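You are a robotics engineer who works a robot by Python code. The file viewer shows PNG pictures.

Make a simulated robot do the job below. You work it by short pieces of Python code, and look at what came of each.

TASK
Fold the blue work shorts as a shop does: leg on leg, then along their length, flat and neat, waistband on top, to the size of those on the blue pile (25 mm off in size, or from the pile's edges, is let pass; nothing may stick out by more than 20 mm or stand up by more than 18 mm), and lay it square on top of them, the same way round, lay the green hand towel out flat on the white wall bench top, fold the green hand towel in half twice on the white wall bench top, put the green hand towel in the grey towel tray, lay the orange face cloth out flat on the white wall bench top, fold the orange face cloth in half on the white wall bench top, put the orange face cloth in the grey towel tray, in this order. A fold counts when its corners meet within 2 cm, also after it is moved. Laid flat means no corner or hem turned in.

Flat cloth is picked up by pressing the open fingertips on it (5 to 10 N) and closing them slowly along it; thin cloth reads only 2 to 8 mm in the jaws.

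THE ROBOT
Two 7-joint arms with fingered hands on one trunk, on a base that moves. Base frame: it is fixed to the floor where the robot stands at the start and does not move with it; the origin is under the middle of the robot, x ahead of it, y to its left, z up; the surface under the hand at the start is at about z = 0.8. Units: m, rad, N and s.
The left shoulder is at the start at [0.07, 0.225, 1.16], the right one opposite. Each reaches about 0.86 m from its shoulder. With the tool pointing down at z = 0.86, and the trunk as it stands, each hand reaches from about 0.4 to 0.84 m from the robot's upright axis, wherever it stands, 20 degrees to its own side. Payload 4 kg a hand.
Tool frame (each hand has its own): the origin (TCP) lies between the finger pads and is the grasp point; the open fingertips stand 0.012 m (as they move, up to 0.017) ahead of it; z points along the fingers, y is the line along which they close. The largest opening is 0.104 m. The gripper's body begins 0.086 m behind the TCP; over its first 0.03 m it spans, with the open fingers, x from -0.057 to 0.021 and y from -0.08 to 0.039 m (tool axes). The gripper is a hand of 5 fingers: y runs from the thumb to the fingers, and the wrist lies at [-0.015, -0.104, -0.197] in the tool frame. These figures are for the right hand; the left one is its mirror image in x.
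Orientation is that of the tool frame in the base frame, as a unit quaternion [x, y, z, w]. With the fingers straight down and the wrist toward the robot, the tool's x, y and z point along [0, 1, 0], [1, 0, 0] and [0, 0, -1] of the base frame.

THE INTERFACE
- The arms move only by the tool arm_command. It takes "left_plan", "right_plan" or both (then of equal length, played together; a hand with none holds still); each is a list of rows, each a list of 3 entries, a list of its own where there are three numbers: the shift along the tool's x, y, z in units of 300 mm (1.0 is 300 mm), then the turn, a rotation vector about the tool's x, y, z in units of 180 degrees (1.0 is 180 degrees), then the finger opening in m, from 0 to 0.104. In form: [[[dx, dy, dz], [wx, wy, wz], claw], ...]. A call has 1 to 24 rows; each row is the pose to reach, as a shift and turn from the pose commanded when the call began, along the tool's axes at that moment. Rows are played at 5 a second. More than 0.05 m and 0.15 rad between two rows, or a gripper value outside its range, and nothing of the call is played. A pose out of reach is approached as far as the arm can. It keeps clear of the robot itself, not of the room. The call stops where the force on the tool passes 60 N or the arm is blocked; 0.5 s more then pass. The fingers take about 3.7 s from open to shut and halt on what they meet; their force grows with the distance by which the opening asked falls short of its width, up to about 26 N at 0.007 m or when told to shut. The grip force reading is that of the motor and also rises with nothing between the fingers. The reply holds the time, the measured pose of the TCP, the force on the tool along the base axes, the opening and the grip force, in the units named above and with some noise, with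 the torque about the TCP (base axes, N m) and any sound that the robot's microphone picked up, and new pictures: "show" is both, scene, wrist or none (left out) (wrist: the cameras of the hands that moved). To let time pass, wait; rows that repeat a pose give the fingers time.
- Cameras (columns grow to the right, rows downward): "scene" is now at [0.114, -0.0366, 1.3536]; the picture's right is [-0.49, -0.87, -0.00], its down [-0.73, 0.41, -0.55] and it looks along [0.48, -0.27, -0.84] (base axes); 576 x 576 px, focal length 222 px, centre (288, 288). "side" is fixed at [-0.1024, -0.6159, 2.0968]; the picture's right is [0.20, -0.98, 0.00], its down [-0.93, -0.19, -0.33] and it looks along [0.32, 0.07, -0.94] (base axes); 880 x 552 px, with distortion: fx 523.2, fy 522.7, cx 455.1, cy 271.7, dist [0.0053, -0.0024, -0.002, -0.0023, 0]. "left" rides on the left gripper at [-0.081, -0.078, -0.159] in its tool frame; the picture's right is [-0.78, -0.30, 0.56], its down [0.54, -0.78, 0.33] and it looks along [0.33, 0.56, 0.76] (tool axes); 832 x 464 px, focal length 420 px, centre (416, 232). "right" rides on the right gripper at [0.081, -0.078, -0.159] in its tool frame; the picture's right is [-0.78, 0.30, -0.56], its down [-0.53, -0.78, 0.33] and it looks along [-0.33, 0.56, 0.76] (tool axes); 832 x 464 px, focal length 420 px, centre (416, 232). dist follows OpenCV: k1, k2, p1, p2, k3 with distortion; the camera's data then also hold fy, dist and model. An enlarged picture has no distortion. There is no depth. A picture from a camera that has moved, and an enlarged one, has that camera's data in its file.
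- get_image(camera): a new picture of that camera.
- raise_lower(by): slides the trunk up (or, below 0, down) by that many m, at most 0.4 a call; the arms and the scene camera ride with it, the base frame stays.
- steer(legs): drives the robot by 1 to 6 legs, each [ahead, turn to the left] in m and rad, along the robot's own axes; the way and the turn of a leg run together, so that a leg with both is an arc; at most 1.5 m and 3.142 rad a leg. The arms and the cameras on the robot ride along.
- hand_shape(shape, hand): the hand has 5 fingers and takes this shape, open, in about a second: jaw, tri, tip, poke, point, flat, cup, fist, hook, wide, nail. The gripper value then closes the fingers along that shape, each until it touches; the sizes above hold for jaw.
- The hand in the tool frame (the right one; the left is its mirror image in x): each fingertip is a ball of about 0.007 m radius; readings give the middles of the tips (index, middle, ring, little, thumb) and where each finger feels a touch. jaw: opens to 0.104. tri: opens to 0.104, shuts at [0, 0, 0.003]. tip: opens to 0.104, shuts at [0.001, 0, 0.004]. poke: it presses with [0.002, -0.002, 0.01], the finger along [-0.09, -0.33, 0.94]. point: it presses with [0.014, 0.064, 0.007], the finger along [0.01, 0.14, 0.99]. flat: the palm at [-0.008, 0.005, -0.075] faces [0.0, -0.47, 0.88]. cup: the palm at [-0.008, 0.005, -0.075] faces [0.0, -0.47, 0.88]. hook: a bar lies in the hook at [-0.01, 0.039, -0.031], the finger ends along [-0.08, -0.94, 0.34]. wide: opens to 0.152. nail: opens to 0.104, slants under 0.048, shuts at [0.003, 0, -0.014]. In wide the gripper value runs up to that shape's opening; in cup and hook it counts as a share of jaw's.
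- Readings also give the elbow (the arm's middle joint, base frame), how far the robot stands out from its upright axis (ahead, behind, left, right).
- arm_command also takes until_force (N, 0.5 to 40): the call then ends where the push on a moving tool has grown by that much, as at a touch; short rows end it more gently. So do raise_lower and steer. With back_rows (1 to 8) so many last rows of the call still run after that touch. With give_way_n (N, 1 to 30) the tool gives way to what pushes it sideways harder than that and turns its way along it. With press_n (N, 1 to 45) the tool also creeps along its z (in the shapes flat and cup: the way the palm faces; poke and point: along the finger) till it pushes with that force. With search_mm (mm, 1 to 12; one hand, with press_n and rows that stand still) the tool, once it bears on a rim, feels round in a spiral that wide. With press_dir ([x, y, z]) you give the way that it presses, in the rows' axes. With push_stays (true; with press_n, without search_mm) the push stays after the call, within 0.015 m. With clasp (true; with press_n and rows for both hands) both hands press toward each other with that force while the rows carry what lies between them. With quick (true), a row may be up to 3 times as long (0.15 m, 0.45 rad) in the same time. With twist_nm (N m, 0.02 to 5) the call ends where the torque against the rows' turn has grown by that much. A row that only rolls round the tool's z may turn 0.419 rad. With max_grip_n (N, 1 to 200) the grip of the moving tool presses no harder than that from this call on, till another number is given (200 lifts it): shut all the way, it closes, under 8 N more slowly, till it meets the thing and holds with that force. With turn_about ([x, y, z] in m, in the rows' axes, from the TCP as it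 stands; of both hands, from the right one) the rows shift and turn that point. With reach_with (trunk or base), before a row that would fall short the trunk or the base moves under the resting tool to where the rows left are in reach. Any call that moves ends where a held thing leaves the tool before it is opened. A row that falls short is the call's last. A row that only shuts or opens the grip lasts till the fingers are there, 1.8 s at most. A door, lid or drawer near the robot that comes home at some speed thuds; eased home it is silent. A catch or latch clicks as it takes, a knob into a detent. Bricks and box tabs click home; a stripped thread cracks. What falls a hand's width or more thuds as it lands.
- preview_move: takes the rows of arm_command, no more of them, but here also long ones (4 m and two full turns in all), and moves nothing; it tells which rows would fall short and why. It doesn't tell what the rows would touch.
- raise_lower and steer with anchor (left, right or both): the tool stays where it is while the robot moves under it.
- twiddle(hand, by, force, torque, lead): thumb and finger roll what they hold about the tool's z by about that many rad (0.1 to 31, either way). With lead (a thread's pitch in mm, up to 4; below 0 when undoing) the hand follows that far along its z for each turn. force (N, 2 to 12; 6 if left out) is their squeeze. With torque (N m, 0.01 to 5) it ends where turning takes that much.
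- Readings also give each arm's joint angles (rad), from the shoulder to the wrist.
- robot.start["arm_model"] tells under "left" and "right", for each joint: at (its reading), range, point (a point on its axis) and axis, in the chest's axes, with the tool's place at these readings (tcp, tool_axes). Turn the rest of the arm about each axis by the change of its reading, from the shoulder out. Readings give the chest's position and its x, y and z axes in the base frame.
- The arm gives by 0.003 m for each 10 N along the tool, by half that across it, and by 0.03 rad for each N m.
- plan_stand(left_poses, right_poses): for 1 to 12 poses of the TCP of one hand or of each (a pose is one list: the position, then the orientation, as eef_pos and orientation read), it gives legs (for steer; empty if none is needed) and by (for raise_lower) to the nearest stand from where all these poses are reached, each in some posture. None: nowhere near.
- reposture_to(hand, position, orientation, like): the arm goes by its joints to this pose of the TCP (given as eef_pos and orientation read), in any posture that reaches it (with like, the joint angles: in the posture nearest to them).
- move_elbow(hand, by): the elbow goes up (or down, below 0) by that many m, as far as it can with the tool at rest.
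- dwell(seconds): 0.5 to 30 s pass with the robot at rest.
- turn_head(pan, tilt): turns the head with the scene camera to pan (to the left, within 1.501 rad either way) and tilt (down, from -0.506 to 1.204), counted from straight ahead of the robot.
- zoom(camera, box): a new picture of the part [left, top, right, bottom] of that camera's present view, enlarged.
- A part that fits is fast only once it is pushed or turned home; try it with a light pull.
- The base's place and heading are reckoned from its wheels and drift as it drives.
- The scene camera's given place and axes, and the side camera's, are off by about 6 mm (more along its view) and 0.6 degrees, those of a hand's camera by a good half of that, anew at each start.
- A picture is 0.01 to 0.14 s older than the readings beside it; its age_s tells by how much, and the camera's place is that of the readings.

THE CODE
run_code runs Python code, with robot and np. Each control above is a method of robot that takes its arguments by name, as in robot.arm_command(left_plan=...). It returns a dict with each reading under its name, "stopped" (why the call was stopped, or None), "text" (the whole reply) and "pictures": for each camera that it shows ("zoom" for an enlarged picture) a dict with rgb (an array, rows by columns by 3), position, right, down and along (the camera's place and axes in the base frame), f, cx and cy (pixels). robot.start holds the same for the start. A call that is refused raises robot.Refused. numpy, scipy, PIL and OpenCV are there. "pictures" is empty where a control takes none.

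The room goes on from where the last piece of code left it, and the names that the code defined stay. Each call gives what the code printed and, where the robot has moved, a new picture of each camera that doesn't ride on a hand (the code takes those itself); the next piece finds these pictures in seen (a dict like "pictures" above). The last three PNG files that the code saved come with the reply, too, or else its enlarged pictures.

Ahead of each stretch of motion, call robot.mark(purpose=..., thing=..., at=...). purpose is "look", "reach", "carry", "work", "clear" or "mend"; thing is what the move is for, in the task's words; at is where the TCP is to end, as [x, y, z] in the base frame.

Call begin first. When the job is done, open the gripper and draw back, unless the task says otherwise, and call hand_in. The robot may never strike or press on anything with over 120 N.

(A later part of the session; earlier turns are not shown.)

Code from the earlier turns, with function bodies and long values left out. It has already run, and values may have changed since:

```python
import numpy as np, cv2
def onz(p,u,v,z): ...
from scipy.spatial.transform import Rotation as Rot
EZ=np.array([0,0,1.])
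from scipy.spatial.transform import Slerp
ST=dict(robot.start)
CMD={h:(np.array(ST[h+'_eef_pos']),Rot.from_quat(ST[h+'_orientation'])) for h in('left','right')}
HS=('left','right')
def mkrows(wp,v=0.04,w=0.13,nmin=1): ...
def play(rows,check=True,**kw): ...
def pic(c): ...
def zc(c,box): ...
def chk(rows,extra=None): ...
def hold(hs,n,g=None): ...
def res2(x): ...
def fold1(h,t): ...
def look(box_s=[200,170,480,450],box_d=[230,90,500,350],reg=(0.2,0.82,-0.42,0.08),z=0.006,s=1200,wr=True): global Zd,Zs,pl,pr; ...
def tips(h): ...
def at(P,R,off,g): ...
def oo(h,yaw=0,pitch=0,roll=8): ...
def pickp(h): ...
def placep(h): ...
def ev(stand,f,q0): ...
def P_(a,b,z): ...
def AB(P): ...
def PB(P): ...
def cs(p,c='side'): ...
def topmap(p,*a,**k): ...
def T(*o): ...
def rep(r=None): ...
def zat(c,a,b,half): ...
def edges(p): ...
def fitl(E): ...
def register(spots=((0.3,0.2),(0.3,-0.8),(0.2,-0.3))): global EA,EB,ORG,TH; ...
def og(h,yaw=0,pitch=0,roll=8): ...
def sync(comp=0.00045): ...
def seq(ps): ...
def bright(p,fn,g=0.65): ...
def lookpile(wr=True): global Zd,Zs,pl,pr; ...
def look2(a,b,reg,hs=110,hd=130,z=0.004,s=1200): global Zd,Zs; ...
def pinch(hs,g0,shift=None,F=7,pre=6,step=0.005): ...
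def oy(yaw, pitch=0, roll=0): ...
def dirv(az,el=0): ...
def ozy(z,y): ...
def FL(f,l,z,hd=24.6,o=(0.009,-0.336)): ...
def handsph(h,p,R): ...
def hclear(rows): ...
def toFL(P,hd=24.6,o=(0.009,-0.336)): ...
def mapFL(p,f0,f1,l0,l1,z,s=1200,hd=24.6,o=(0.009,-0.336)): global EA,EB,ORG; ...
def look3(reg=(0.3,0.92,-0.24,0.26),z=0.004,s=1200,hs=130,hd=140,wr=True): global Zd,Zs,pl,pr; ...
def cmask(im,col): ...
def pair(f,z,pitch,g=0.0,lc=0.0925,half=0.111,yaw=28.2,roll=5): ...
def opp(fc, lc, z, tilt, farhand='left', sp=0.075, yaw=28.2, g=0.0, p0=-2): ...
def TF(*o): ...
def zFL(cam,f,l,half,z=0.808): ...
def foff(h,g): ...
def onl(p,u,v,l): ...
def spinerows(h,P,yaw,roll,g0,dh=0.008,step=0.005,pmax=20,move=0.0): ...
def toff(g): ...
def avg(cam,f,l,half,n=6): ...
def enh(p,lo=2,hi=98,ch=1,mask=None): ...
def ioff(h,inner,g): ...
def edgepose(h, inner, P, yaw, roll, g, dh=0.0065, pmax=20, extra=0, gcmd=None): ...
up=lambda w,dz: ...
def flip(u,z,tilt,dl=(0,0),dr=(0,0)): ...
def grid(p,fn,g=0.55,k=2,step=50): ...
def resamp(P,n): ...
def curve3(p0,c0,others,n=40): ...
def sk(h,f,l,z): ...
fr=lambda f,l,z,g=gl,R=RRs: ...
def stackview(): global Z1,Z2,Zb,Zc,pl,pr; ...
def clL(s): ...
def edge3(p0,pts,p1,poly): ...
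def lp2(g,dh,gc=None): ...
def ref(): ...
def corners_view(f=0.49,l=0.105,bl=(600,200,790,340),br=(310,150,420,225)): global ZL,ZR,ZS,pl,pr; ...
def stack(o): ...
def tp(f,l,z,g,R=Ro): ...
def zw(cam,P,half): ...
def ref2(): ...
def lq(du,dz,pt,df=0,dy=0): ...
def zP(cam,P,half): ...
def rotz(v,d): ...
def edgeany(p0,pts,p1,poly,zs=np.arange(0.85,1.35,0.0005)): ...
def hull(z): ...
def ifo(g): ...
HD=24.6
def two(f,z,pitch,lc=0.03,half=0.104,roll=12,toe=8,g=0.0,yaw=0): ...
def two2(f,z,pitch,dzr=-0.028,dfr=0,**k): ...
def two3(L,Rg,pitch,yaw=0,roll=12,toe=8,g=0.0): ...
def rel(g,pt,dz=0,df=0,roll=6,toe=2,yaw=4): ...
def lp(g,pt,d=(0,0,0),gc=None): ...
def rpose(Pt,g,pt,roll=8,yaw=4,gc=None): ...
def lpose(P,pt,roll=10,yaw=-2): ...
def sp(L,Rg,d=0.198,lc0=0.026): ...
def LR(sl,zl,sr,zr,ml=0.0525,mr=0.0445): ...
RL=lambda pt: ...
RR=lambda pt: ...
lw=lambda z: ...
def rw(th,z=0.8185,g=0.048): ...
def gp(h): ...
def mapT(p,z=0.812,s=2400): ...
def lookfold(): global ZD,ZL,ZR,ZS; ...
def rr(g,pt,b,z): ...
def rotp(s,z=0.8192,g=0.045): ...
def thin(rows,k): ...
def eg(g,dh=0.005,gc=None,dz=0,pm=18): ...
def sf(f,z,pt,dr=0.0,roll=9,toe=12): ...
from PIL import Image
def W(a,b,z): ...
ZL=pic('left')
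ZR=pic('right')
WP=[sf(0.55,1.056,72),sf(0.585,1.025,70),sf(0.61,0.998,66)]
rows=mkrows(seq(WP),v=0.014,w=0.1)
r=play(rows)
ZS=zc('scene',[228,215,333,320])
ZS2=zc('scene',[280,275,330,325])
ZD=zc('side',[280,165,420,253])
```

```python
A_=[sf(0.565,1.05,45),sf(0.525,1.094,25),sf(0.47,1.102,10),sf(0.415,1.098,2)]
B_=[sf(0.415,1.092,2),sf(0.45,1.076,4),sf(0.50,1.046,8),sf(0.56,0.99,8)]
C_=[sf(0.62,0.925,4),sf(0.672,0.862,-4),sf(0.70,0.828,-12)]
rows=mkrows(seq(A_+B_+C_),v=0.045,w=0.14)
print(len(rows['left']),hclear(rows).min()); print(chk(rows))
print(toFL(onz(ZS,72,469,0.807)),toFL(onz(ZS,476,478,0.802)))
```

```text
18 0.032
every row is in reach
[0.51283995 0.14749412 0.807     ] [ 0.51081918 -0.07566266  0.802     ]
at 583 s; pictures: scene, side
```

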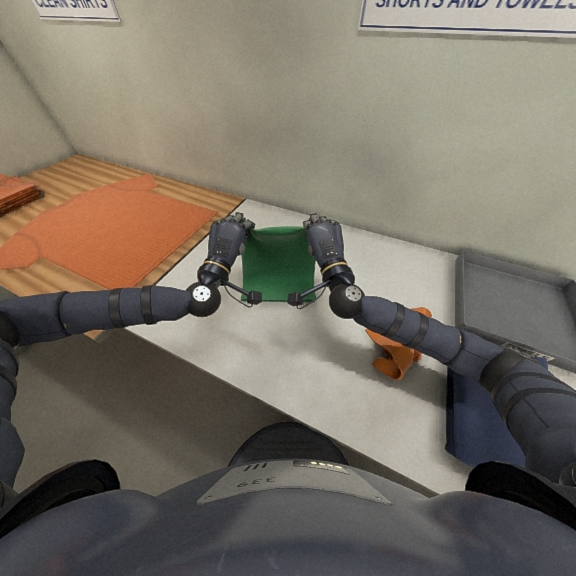

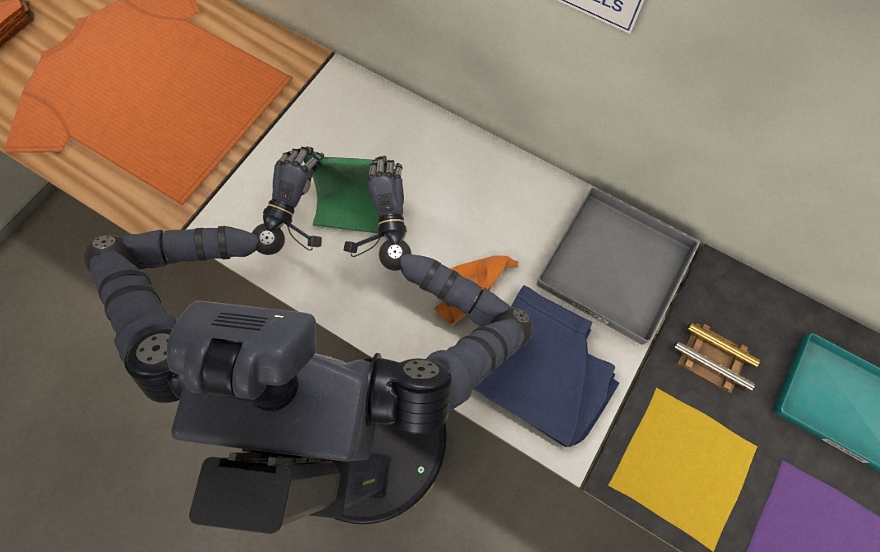

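```python
rowsA=mkrows(seq(A_),v=0.018,w=0.1)
robot.mark(purpose='mend',thing='green hand towel',at=B_[-1]['right'][0].tolist())
r=play(rowsA); rep(r)
ZS=zP('scene',FL(0.42,0.03,0.90),80); bright(ZS,'/tmp/a.png',0.6)
ZD=zP('side',FL(0.42,0.03,0.90),50); bright(ZD,'/tmp/b.png',0.6)
ZL=pic('left'); ZR=pic('right')
bright({'rgb':np.vstack([ZL['rgb'],ZR['rgb']])},'/tmp/c.png',0.6)
```

```text
left [ 0.3355 -0.0621  1.101 ] F [ 3.3 -3.6 -0.9] open 0.0019 gf 26.5 q [ 1.89  0.95 -1.39  2.38  1.41 -1.39  1.32]
right [ 0.3998 -0.2094  1.1018] F [-1.4  5.   0.5] open 0.0 gf 25.9 q [ 1.46  0.55 -0.95  2.32  1.2  -1.84  1.39]
t 585.9 stopped None chest [ 0.009 -0.336  1.164] hd 24.6
at 587 s; pictures: scene, side, a.png, b.png, c.png
```

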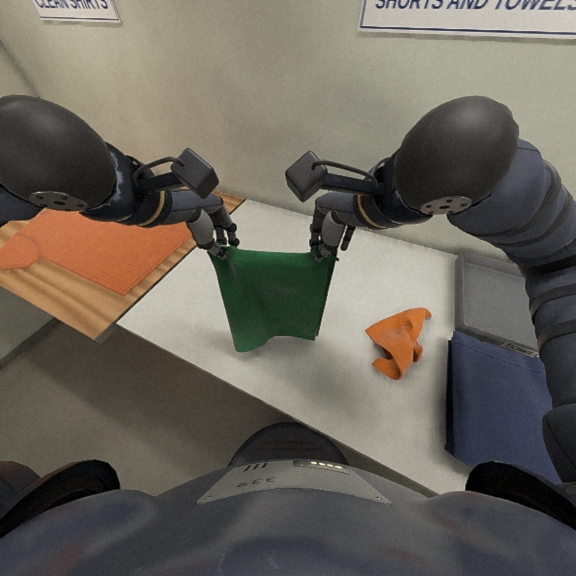

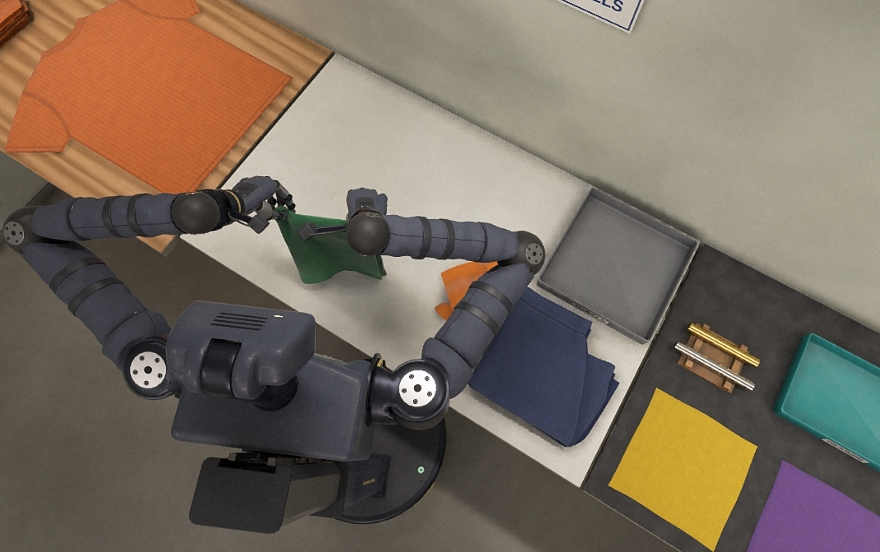

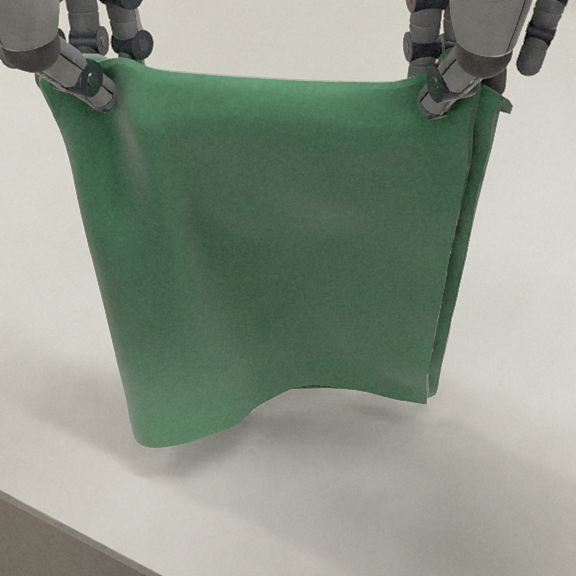

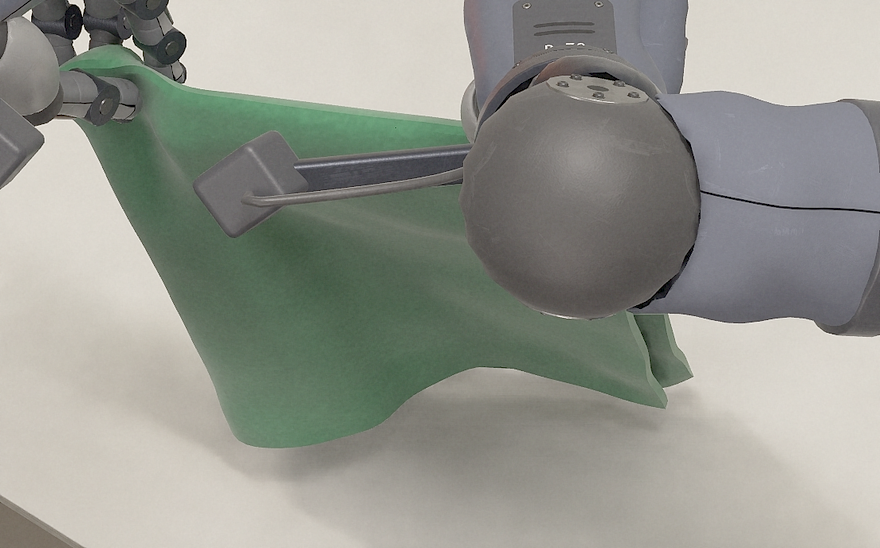

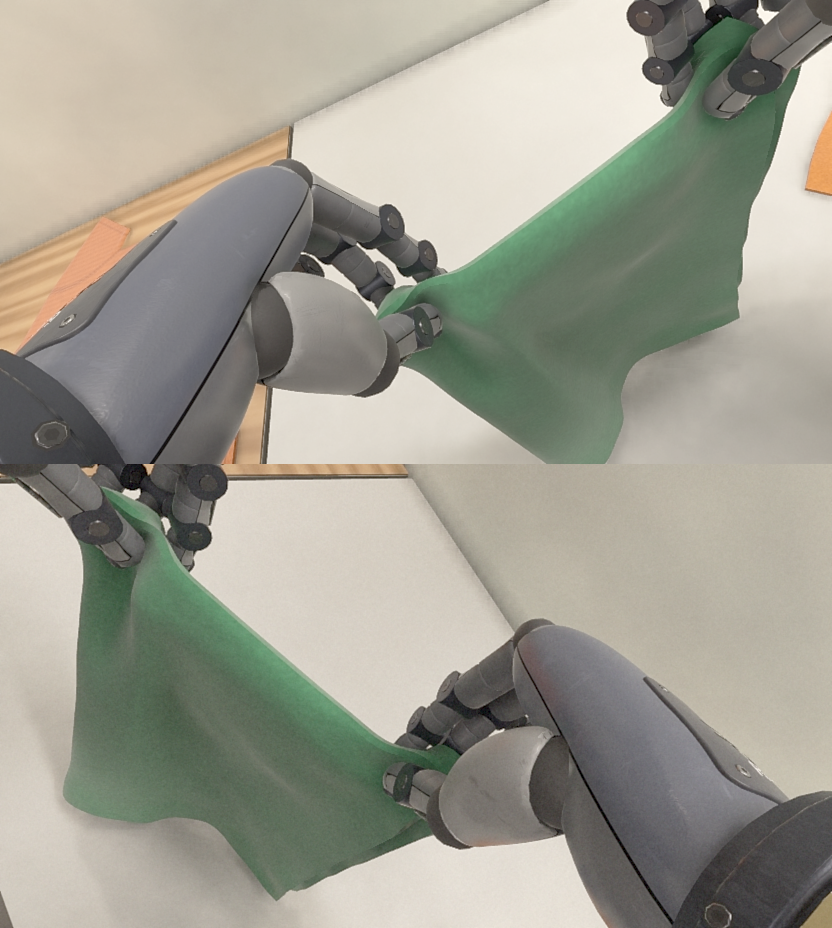

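```python
TF((ZS,426,403),(ZD,666,406),(ZL,739,318),(ZR,277,900-464))
TF((ZS,436,397),(ZD,692,376))
TF((ZS,150,447),(ZD,262,447))
TF((ZS,300,388),(ZD,490,367))
a=zc('scene',[305,235,355,285]); bright(a,'/tmp/a.png',0.55)
```

```text
[ 0.3741 -0.0644  0.8361] [0.0059 0.0184 0.01   0.0027]
[ 0.4118 -0.0744  0.7838] [0.0151 0.0151]
[0.3896 0.1579 0.7006] [0.0018 0.0018]
[0.4211 0.0315 0.7608] [0.0072 0.0072]
at 589 s; pictures: a.png
```

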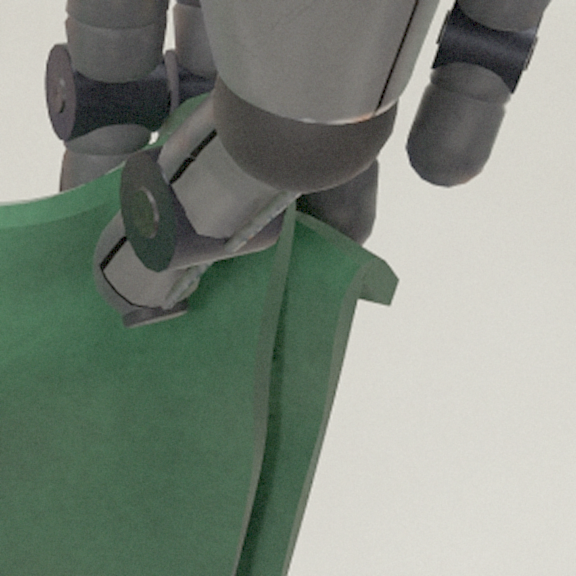

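```python
ZS=zP('scene',FL(0.42,0.03,0.90),80); bright(ZS,'/tmp/a.png',0.6)
ZL=pic('left'); ZR=pic('right')
bright({'rgb':np.vstack([ZL['rgb'],ZR['rgb']])},'/tmp/c.png',0.6)
```

```text
at 589 s; pictures: a.png, c.png
```

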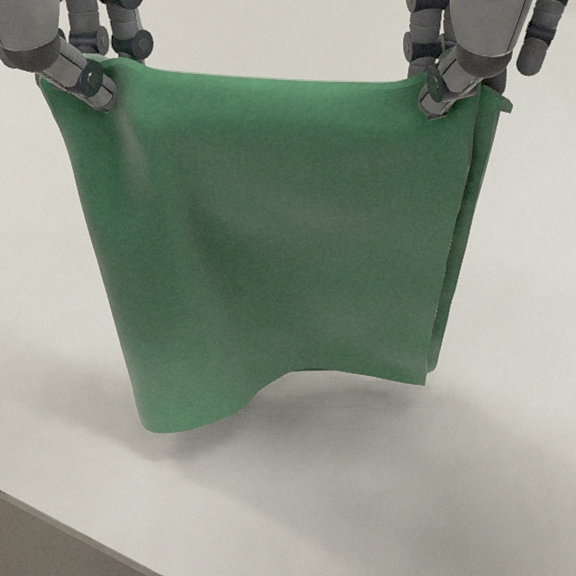

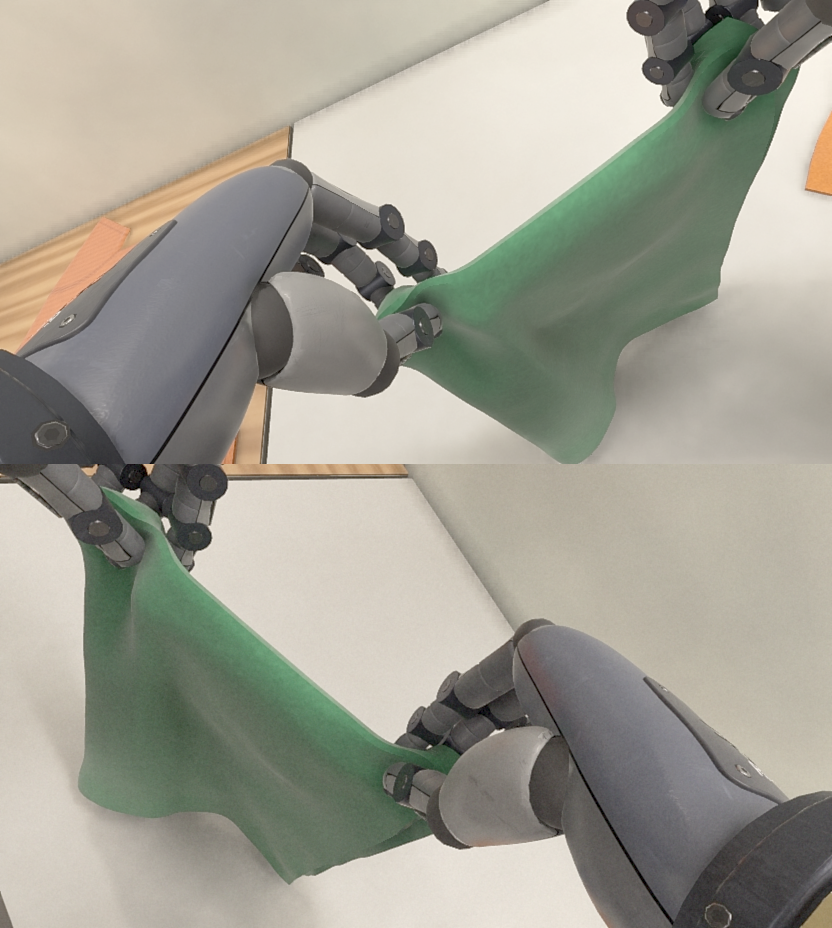

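```python
X=TF((ZS,425,385),(ZL,717,298),(ZR,290,884-464))
B_=[sf(0.412,1.082,2),sf(0.445,1.068,4),sf(0.485,1.050,8),sf(0.525,1.02,10),sf(0.56,0.985,10)]
rows=mkrows(seq(B_),v=0.014,w=0.1); print(len(rows['left']),chk(rows))
robot.mark(purpose='mend',thing='green hand towel',at=B_[-1]['right'][0].tolist())
r=play(rows); rep(r)
ZS=zP('scene',FL(0.50,0.03,0.86),60); bright(ZS,'/tmp/a.png',0.6)
ZS2=zP('scene',FL(0.44,-0.07,0.81),20); bright(ZS2,'/tmp/b.png',0.6)
ZL=pic('left'); ZR=pic('right')
bright({'rgb':np.vstack([ZL['rgb'],ZR['rgb']])},'/tmp/c.png',0.6)
```

```text
[ 0.3899 -0.0668  0.8189] [0.0007 0.0011 0.0014]
15 every row is in reach
left [ 0.4676 -0.0021  0.9878] F [ 1.1 -2.2 -0.5] open 0.0019 gf 26.1 q [ 1.58  0.86 -1.58  2.06  0.9  -1.06  1.2 ]
right [ 0.5312 -0.1488  0.9883] F [-3.1  1.1  0.7] open 0.0 gf 26.1 q [ 1.24  0.61 -1.18  2.01  0.74 -1.38  1.12]
t 592.4 stopped None chest [ 0.01  -0.336  1.162] hd 24.6
at 593 s; pictures: scene, side, a.png, b.png, c.png
```

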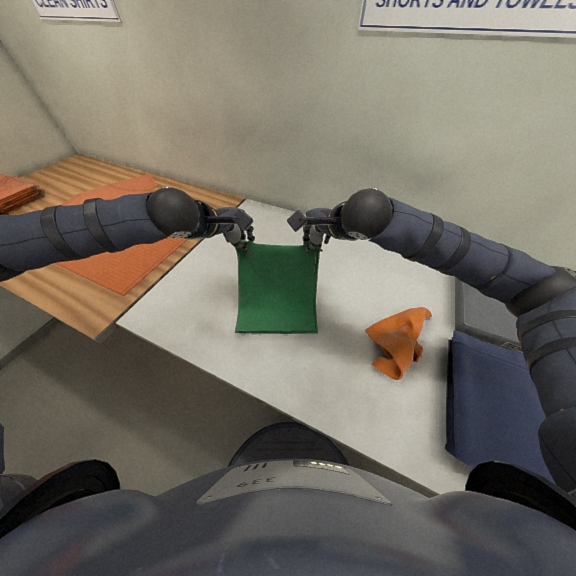

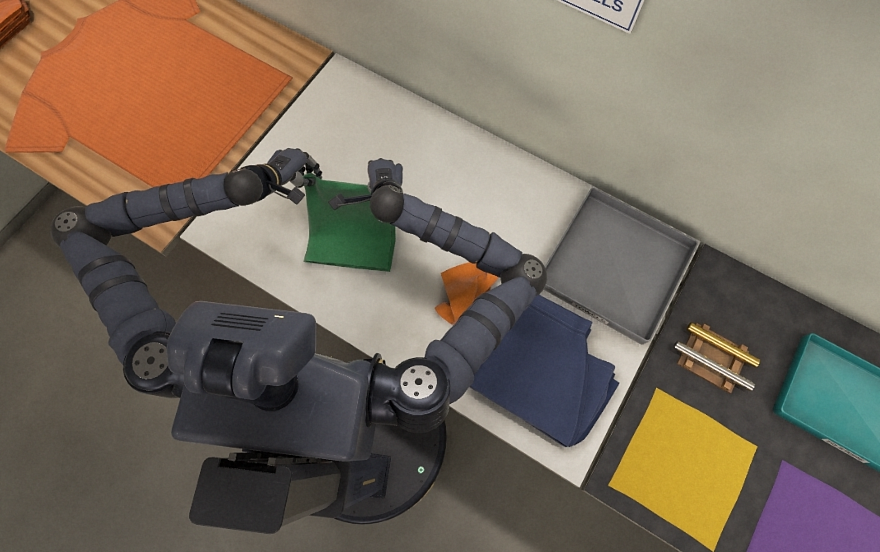

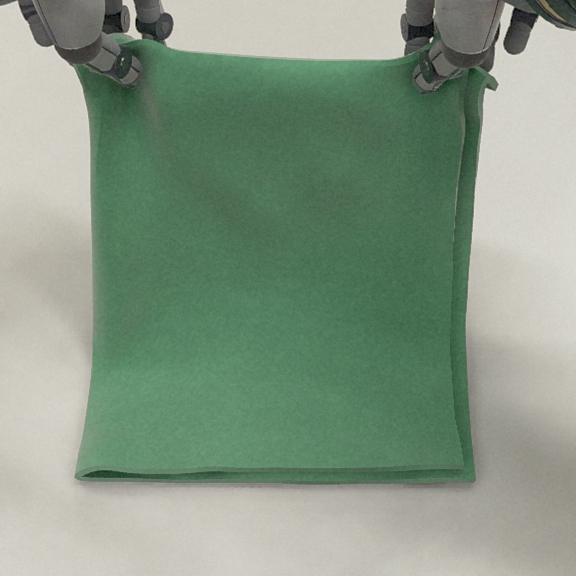

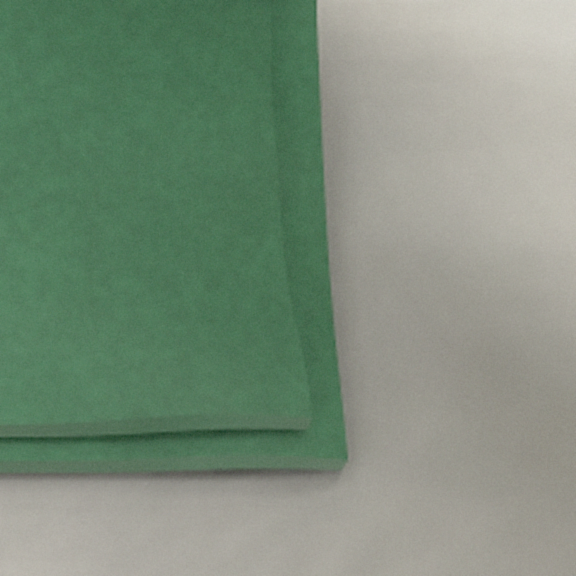

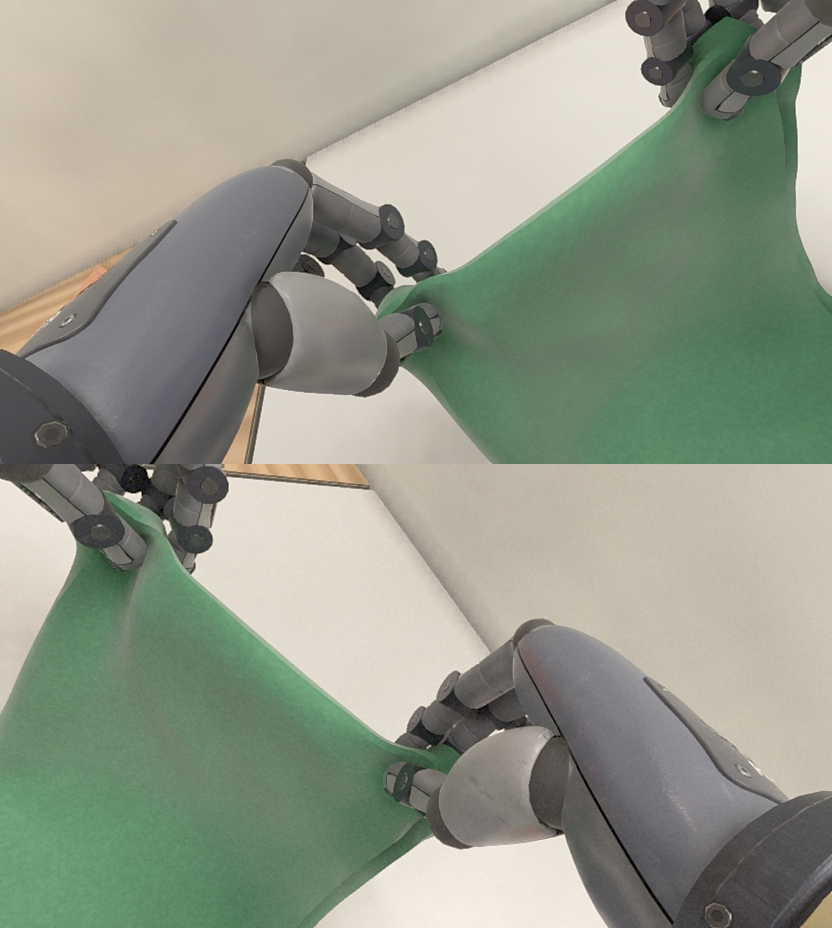

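```python
print(toFL(onz(ZS,76,478,0.805)),toFL(onz(ZS2,344,470,0.80)),toFL(onz(ZS2,309,428,0.807)))
FA=toFL(onz(ZS2,344,470,0.80))[0]
C_=[sf(FA+0.195,0.925,5),sf(FA+0.243,0.866,-4),sf(FA+0.270,0.827,-13)]
rows=mkrows(seq(C_),v=0.018,w=0.1); print(len(rows['left']),chk(rows))
r=play(rows); rep(r)
for h in HS: print(h,np.array([toFL(t) for t in tips(h)]).round(4)[[0,1,2,4]].tolist())
ZS=zP('scene',FL(0.56,0.03,0.82),65); bright(ZS,'/tmp/a.png',0.6)
ZL=pic('left'); ZR=pic('right')
bright({'rgb':np.vstack([ZL['rgb'],ZR['rgb']])},'/tmp/c.png',0.6)
```

```text
[0.40726353 0.15110047 0.805     ] [ 0.40739881 -0.07709306  0.8       ] [ 0.41267099 -0.07010777  0.807     ]
11 every row is in reach
left [0.5765 0.0468 0.8303] F [ 2.2  0.1 -0.5] open 0.0019 gf 25.9 q [ 1.39  0.43 -1.63  1.05  1.47 -0.91  0.52]
right [ 0.6393 -0.0982  0.8318] F [-1.7  2.7  2.9] open 0.0 gf 25.5 q [ 1.19  0.27 -1.22  1.02  1.09 -1.11  0.57]
t 595.6 stopped None chest [ 0.01  -0.335  1.161] hd 24.6
left [[0.6831, 0.0972, 0.8256], [0.6855, 0.1202, 0.8217], [0.6829, 0.1383, 0.824], [0.6709, 0.1103, 0.8299]]
right [[0.6816, -0.0392, 0.8249], [0.6795, -0.0564, 0.823], [0.6778, -0.0721, 0.8267], [0.6657, -0.0433, 0.8319]]
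at 596 s; pictures: scene, side, a.png, c.png
```

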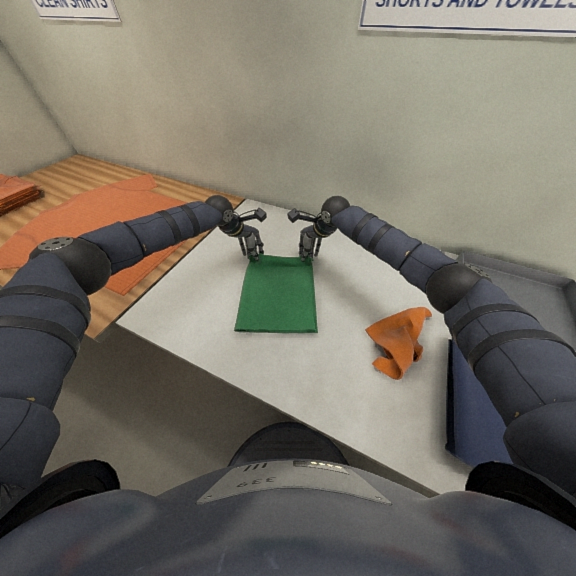

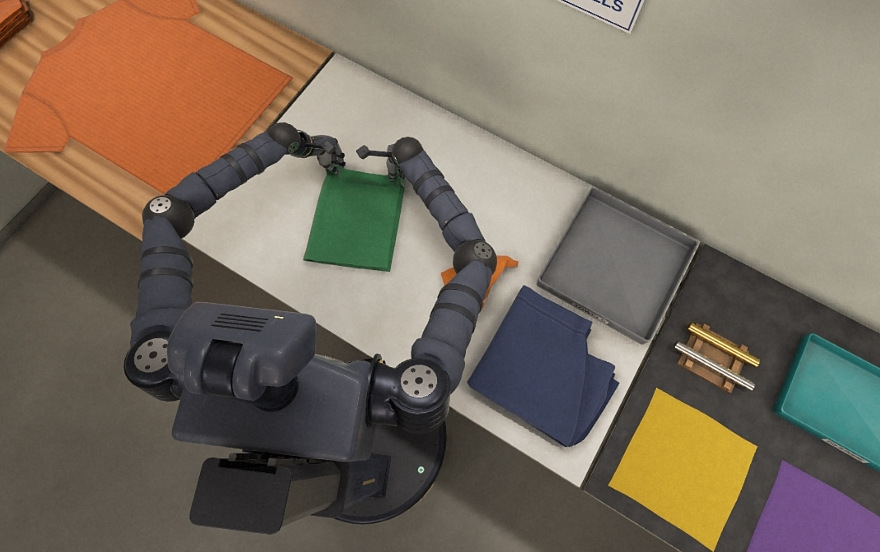

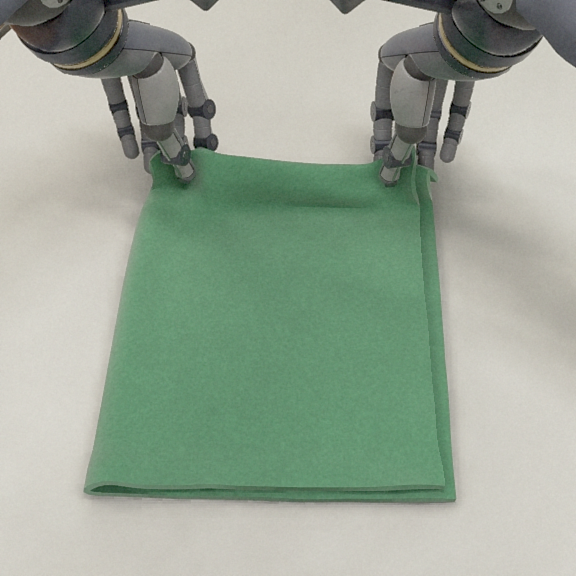

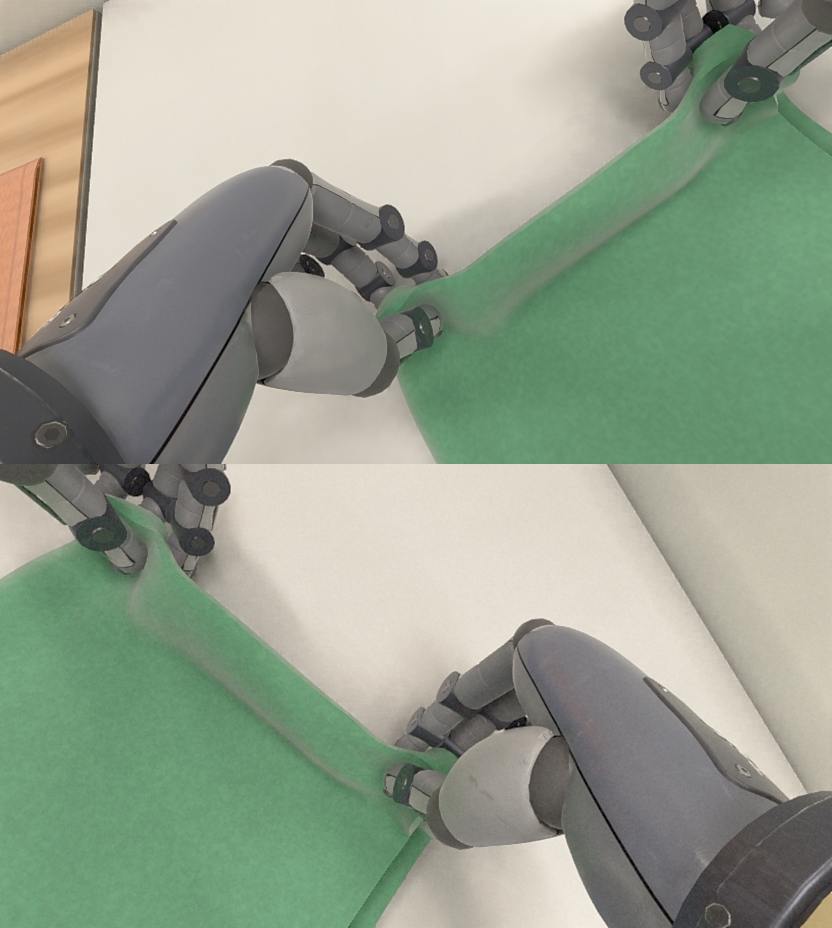

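```python
def opn(g,dz=0,df=0,dl=0):
    o={}
    for h in HS:
        P0,R=CMD[h][:2]; T0=P0+R.apply(toff(0.002))
        o[h]=at(T0+EZ*dz+dirv(HD)*df+dirv(HD+90)*dl,R,toff(g),g)
    return o
ps=[opn(g,dz=0.004*g/0.054) for g in (0.004,0.010,0.016,0.022,0.028,0.034,0.040,0.046,0.052,0.054,0.054)]
rows=seq(ps); print(hclear(rows).min(),chk(rows))
robot.mark(purpose='mend',thing='green hand towel',at=ps[-1]['right'][0].tolist())
r=play(rows); rep(r)
for h in HS: print(h,np.array([toFL(t) for t in tips(h)]).round(4)[[0,1,2,4]].tolist())
ZS=zP('scene',FL(0.56,0.03,0.82),65); bright(ZS,'/tmp/a.png',0.6)
ZS2=zP('scene',FL(0.70,-0.065,0.81),18); bright(ZS2,'/tmp/b.png',0.6)
ZL=pic('left'); ZR=pic('right')
bright({'rgb':np.vstack([ZL['rgb'],ZR['rgb']])},'/tmp/c.png',0.6)
```

```text
0.021 every row is in reach
left [0.6004 0.053  0.8276] F [ 0.1  0.9 -0.4] open 0.0528 gf 0.1 q [ 1.37  0.33 -1.59  0.86  1.52 -0.92  0.4 ]
right [ 0.6607 -0.0851  0.828 ] F [-2.6 -1.2  1.5] open 0.0528 gf 0.1 q [ 1.22  0.18 -1.21  0.82  1.11 -1.08  0.46]
t 598.7 stopped None chest [ 0.01  -0.336  1.161] hd 24.6
left [[0.7294, 0.0935, 0.8179], [0.7331, 0.1095, 0.814], [0.7371, 0.127, 0.8139], [0.6663, 0.1139, 0.8319]]
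right [[0.727, -0.0302, 0.8183], [0.7296, -0.0462, 0.8148], [0.7331, -0.0628, 0.8159], [0.6624, -0.0505, 0.8334]]
at 599 s; pictures: scene, side, a.png, b.png, c.png
```

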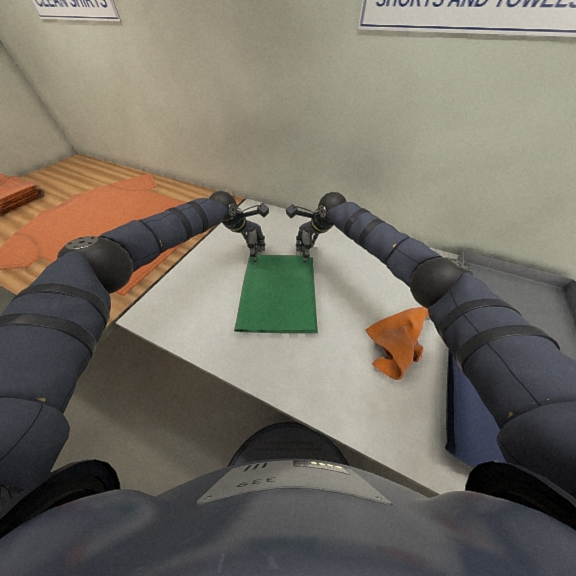

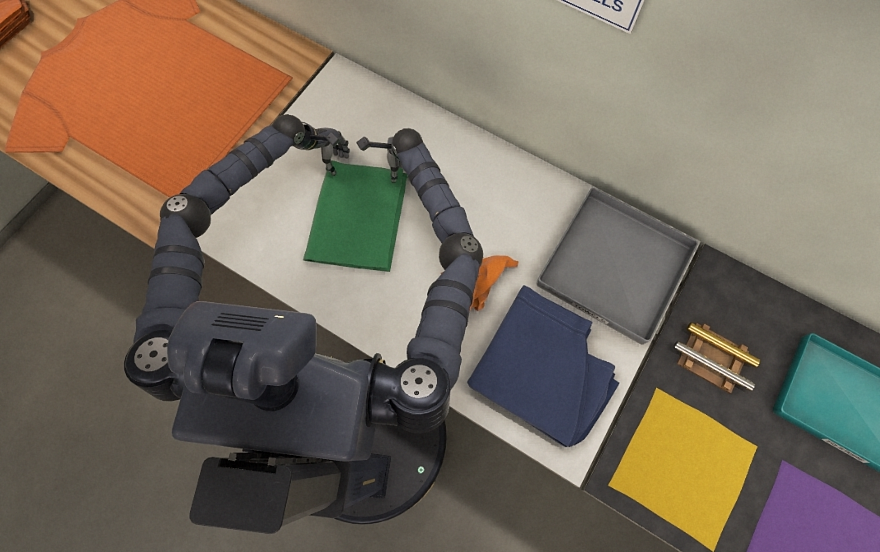

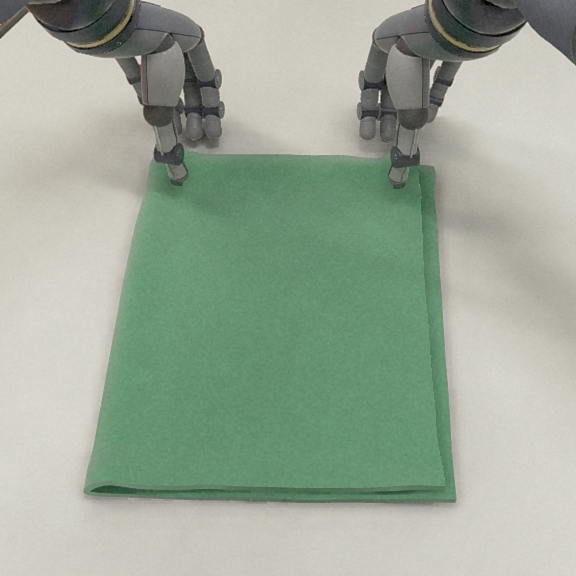

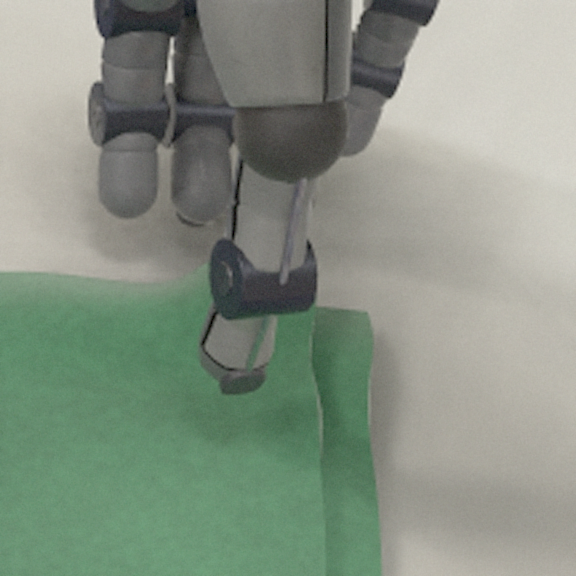

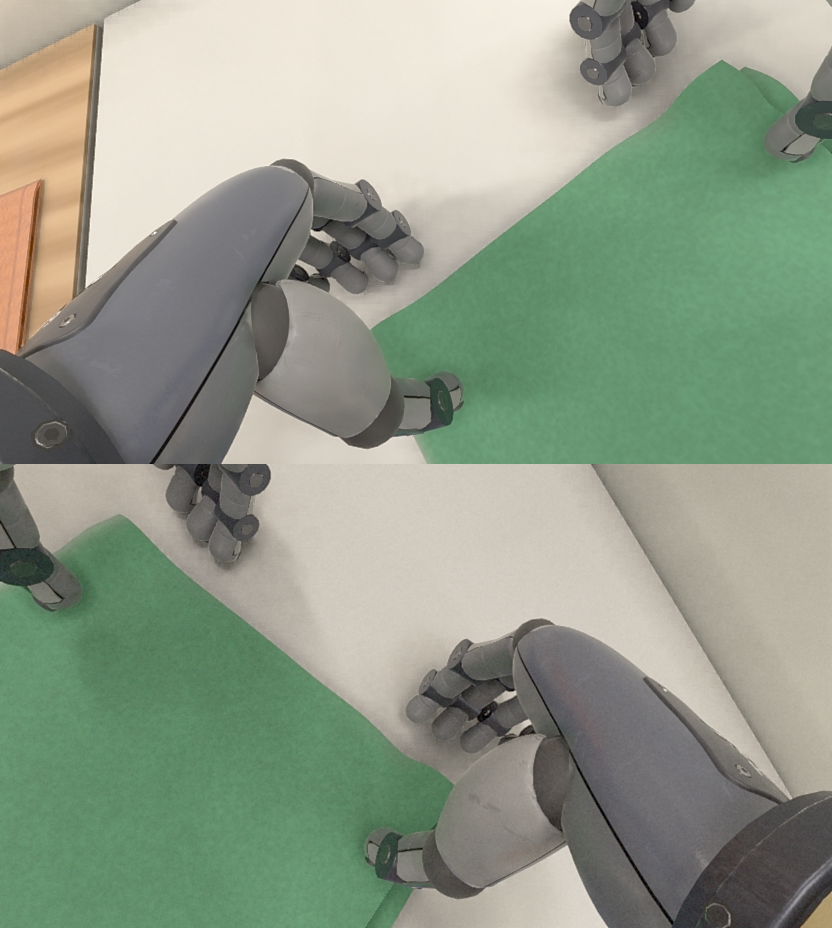

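```python
ZLz=zw('left',FL(0.70,-0.065,0.81),50); bright(ZLz,'/tmp/a.png',0.6)
print('bottom B',toFL(onz(ZS2,369,314,0.804)).round(4))
for uv in [(316,310),(322,440),(324,570)]: print('top hem',toFL(onz(ZS2,*uv,0.811)).round(4))
for uv in [(371,440),(381,570)]: print('bot hem',toFL(onz(ZS2,*uv,0.804)).round(4))
for nm,uv,z in [('top A',(445,486),0.811),('bot A',(455,499),0.804),('top mid',(433,340),0.811),('bot mid',(446,340),0.804),('loop A',(84,490),0.808),('loop mid',(118,320),0.808),('loop B',(150,165),0.808),('B edge mid',(290,155),0.811)]:
    print(nm,toFL(onz(ZS,*uv,z)).round(4))
```

```text
bottom B [ 0.6992 -0.0825  0.804 ]
top hem [ 0.6932 -0.0699  0.811 ]
top hem [ 0.6541 -0.0689  0.811 ]
top hem [ 0.6173 -0.0672  0.811 ]
bot hem [ 0.6608 -0.0804  0.804 ]
bot hem [ 0.6235 -0.08    0.804 ]
top A [ 0.4132 -0.0696  0.811 ]
bot A [ 0.4079 -0.076   0.804 ]
top mid [ 0.5237 -0.0693  0.811 ]
bot mid [ 0.5288 -0.0793  0.804 ]
loop A [0.4114 0.1532 0.808 ]
loop mid [0.5426 0.1495 0.808 ]
loop B [0.6966 0.1443 0.808 ]
B edge mid [0.7051 0.033  0.811 ]
at 599 s; pictures: a.png
```

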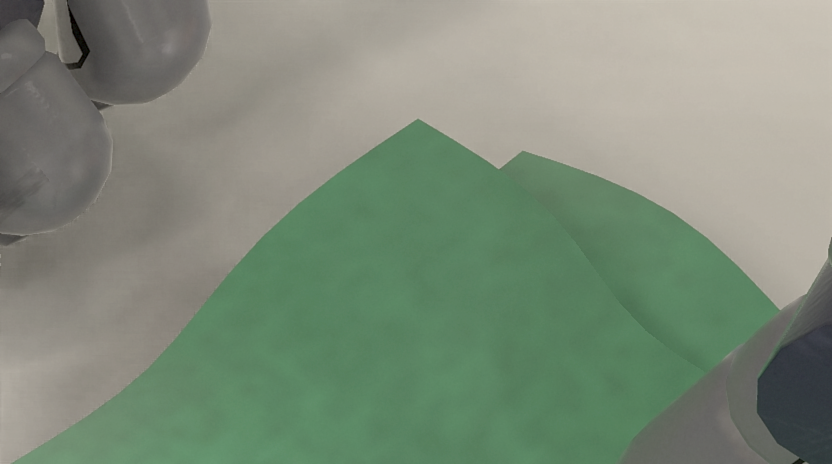

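```python
print('top B',toFL(onz(ZLz,418,120,0.812)).round(4),'bot B',toFL(onz(ZLz,523,151,0.805)).round(4))
for h in HS: print(np.array(ST[h+'_fingertips']).round(4).tolist())
INN={'left':'t','right':'f'}; YW={'left':HD-88,'right':HD+84}; RO={'left':0,'right':0}
PIN={'left':FL(0.440,-0.027,0.8155),'right':FL(0.672,-0.026,0.8155)}
def eg(g,dh=0.0015,gc=None,dz=0,pm=12): return {h:edgepose(h,INN[h],PIN[h]+EZ*dz,YW[h],RO[h],g,dh=dh,pmax=pm,gcmd=gc) for h in HS}
e1=eg(0.040,dz=0.035)
def mix(a,b,s,dz=0,g=None): return (a[0]*(1-s)+b[0]*s+EZ*dz,Slerp([0,1],Rot.concatenate([a[1],b[1]]))(s),g if g is not None else b[2])
w1={'left':mix(CMD['left'],e1['left'],0.45,0.03),'right':mix(CMD['right'],e1['right'],0.2,0.025)}
pre=mkrows(seq([w1,e1,eg(0.040,dz=0.008)]),v=0.03,w=0.13)
def sh(p,df,dl,dz): return {h:(p[h][0]+dirv(HD)*df+dirv(HD+90)*dl+EZ*dz,p[h][1],p[h][2]) for h in p}
ex=seq([eg(0.04),eg(0.01),sh(eg(0.0),-0.025,-0.03,0.01)])
print(len(pre['left']),hclear(pre).min(),hclear(ex)); print(chk(pre,ex))
```

```text
top B [ 0.7085 -0.0725  0.812 ] bot B [ 0.7012 -0.0808  0.805 ]
[[-0.0067, 0.0334, 0.0038], [0.0101, 0.0345, 0.004], [0.0277, 0.0347, 0.0004], [0.0431, 0.0365, -0.0111], [-0.0002, -0.034, 0.0035]]
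[[0.0058, 0.0334, 0.0037], [-0.0108, 0.0334, 0.004], [-0.0272, 0.0331, -0.0004], [-0.0417, 0.0359, -0.0122], [-0.0004, -0.0357, 0.0024]]
14 0.022 [0.091 0.097 0.097]
every row is in reach
at 599 s; pictures: scene, side
```

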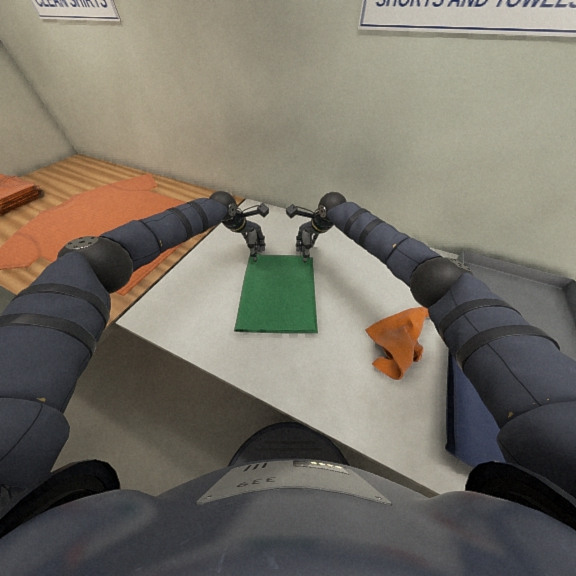

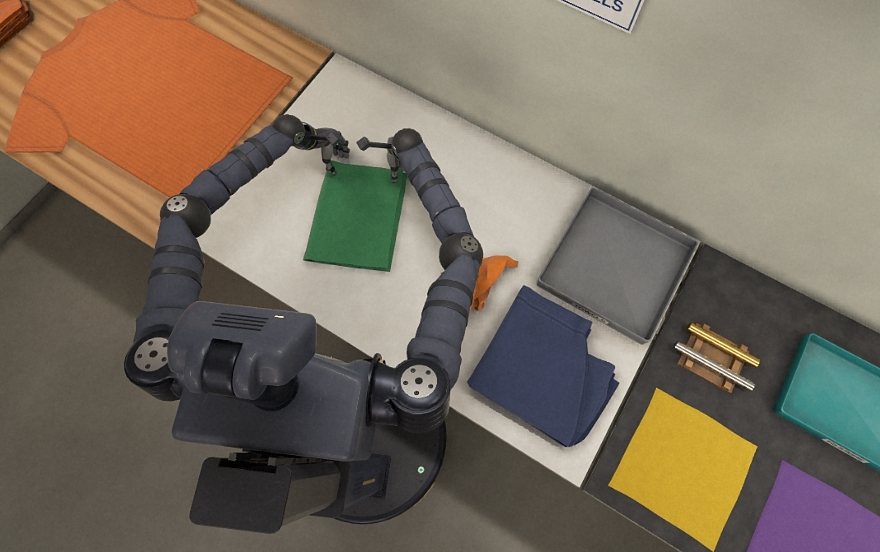

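```python
PIN['right']=FL(0.679,-0.026,0.8155)
e1=eg(0.040,dz=0.035)
w1={'left':mix(CMD['left'],e1['left'],0.4,0.032),'right':mix(CMD['right'],e1['right'],0.15,0.028)}
pre=mkrows(seq([w1,e1,eg(0.040,dz=0.007)]),v=0.03,w=0.13)
ex=seq([eg(0.04),eg(0.01),sh(eg(0.0),-0.025,-0.03,0.01)])
t=chk(pre,ex); print(len(pre['left']),hclear(pre).min(),t)
print([round(min(p[0][2] for p in pre[h]),3) for h in HS],[np.round([p[0][2] for p in pre[h]][:5],3) for h in HS])
assert 'every row' in t and hclear(pre).min()>0.012
robot.mark(purpose='mend',thing='green hand towel',at=pre['right'][-1][0].tolist())
r=play(pre); rep(r)
for h in HS: print(h,np.array([toFL(t) for t in tips(h)]).round(4)[[0,1,2,4]].tolist())
ZL=zw('left',FL(0.44,-0.065,0.81),90); ZR=zw('right',FL(0.67,-0.065,0.81),90); bright({'rgb':np.vstack([ZL['rgb'],ZR['rgb']])},'/tmp/a.png',0.6)
ZS=zP('scene',FL(0.56,0.0,0.82),65); bright(ZS,'/tmp/b.png',0.6)
```

```text
14 0.023 every row is in reach
[np.float64(0.826), np.float64(0.825)] [array([0.844, 0.857, 0.866, 0.87 , 0.87 ]), array([0.84 , 0.85 , 0.857, 0.86 , 0.86 ])]
left [ 0.4326 -0.2028  0.8256] F [0.8 0.6 0.2] open 0.0403 gf 0.1 q [ 1.31  0.43 -1.68  1.75  1.45 -0.76 -0.25]
right [ 0.6354 -0.1061  0.8245] F [-1.2 -0.   0.8] open 0.0399 gf 0.0 q [ 1.16  0.18 -1.01  0.66  1.61 -1.23 -1.22]
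t 602.0 stopped None chest [ 0.01  -0.336  1.162] hd 24.6
left [[0.4357, -0.0825, 0.8215], [0.4519, -0.0812, 0.822], [0.4694, -0.082, 0.8247], [0.4392, -0.0274, 0.8224]]
right [[0.6619, -0.024, 0.8229], [0.6792, -0.0252, 0.8221], [0.694, -0.0257, 0.8257], [0.6625, -0.079, 0.8197]]
at 602 s; pictures: scene, side, a.png, b.png
```

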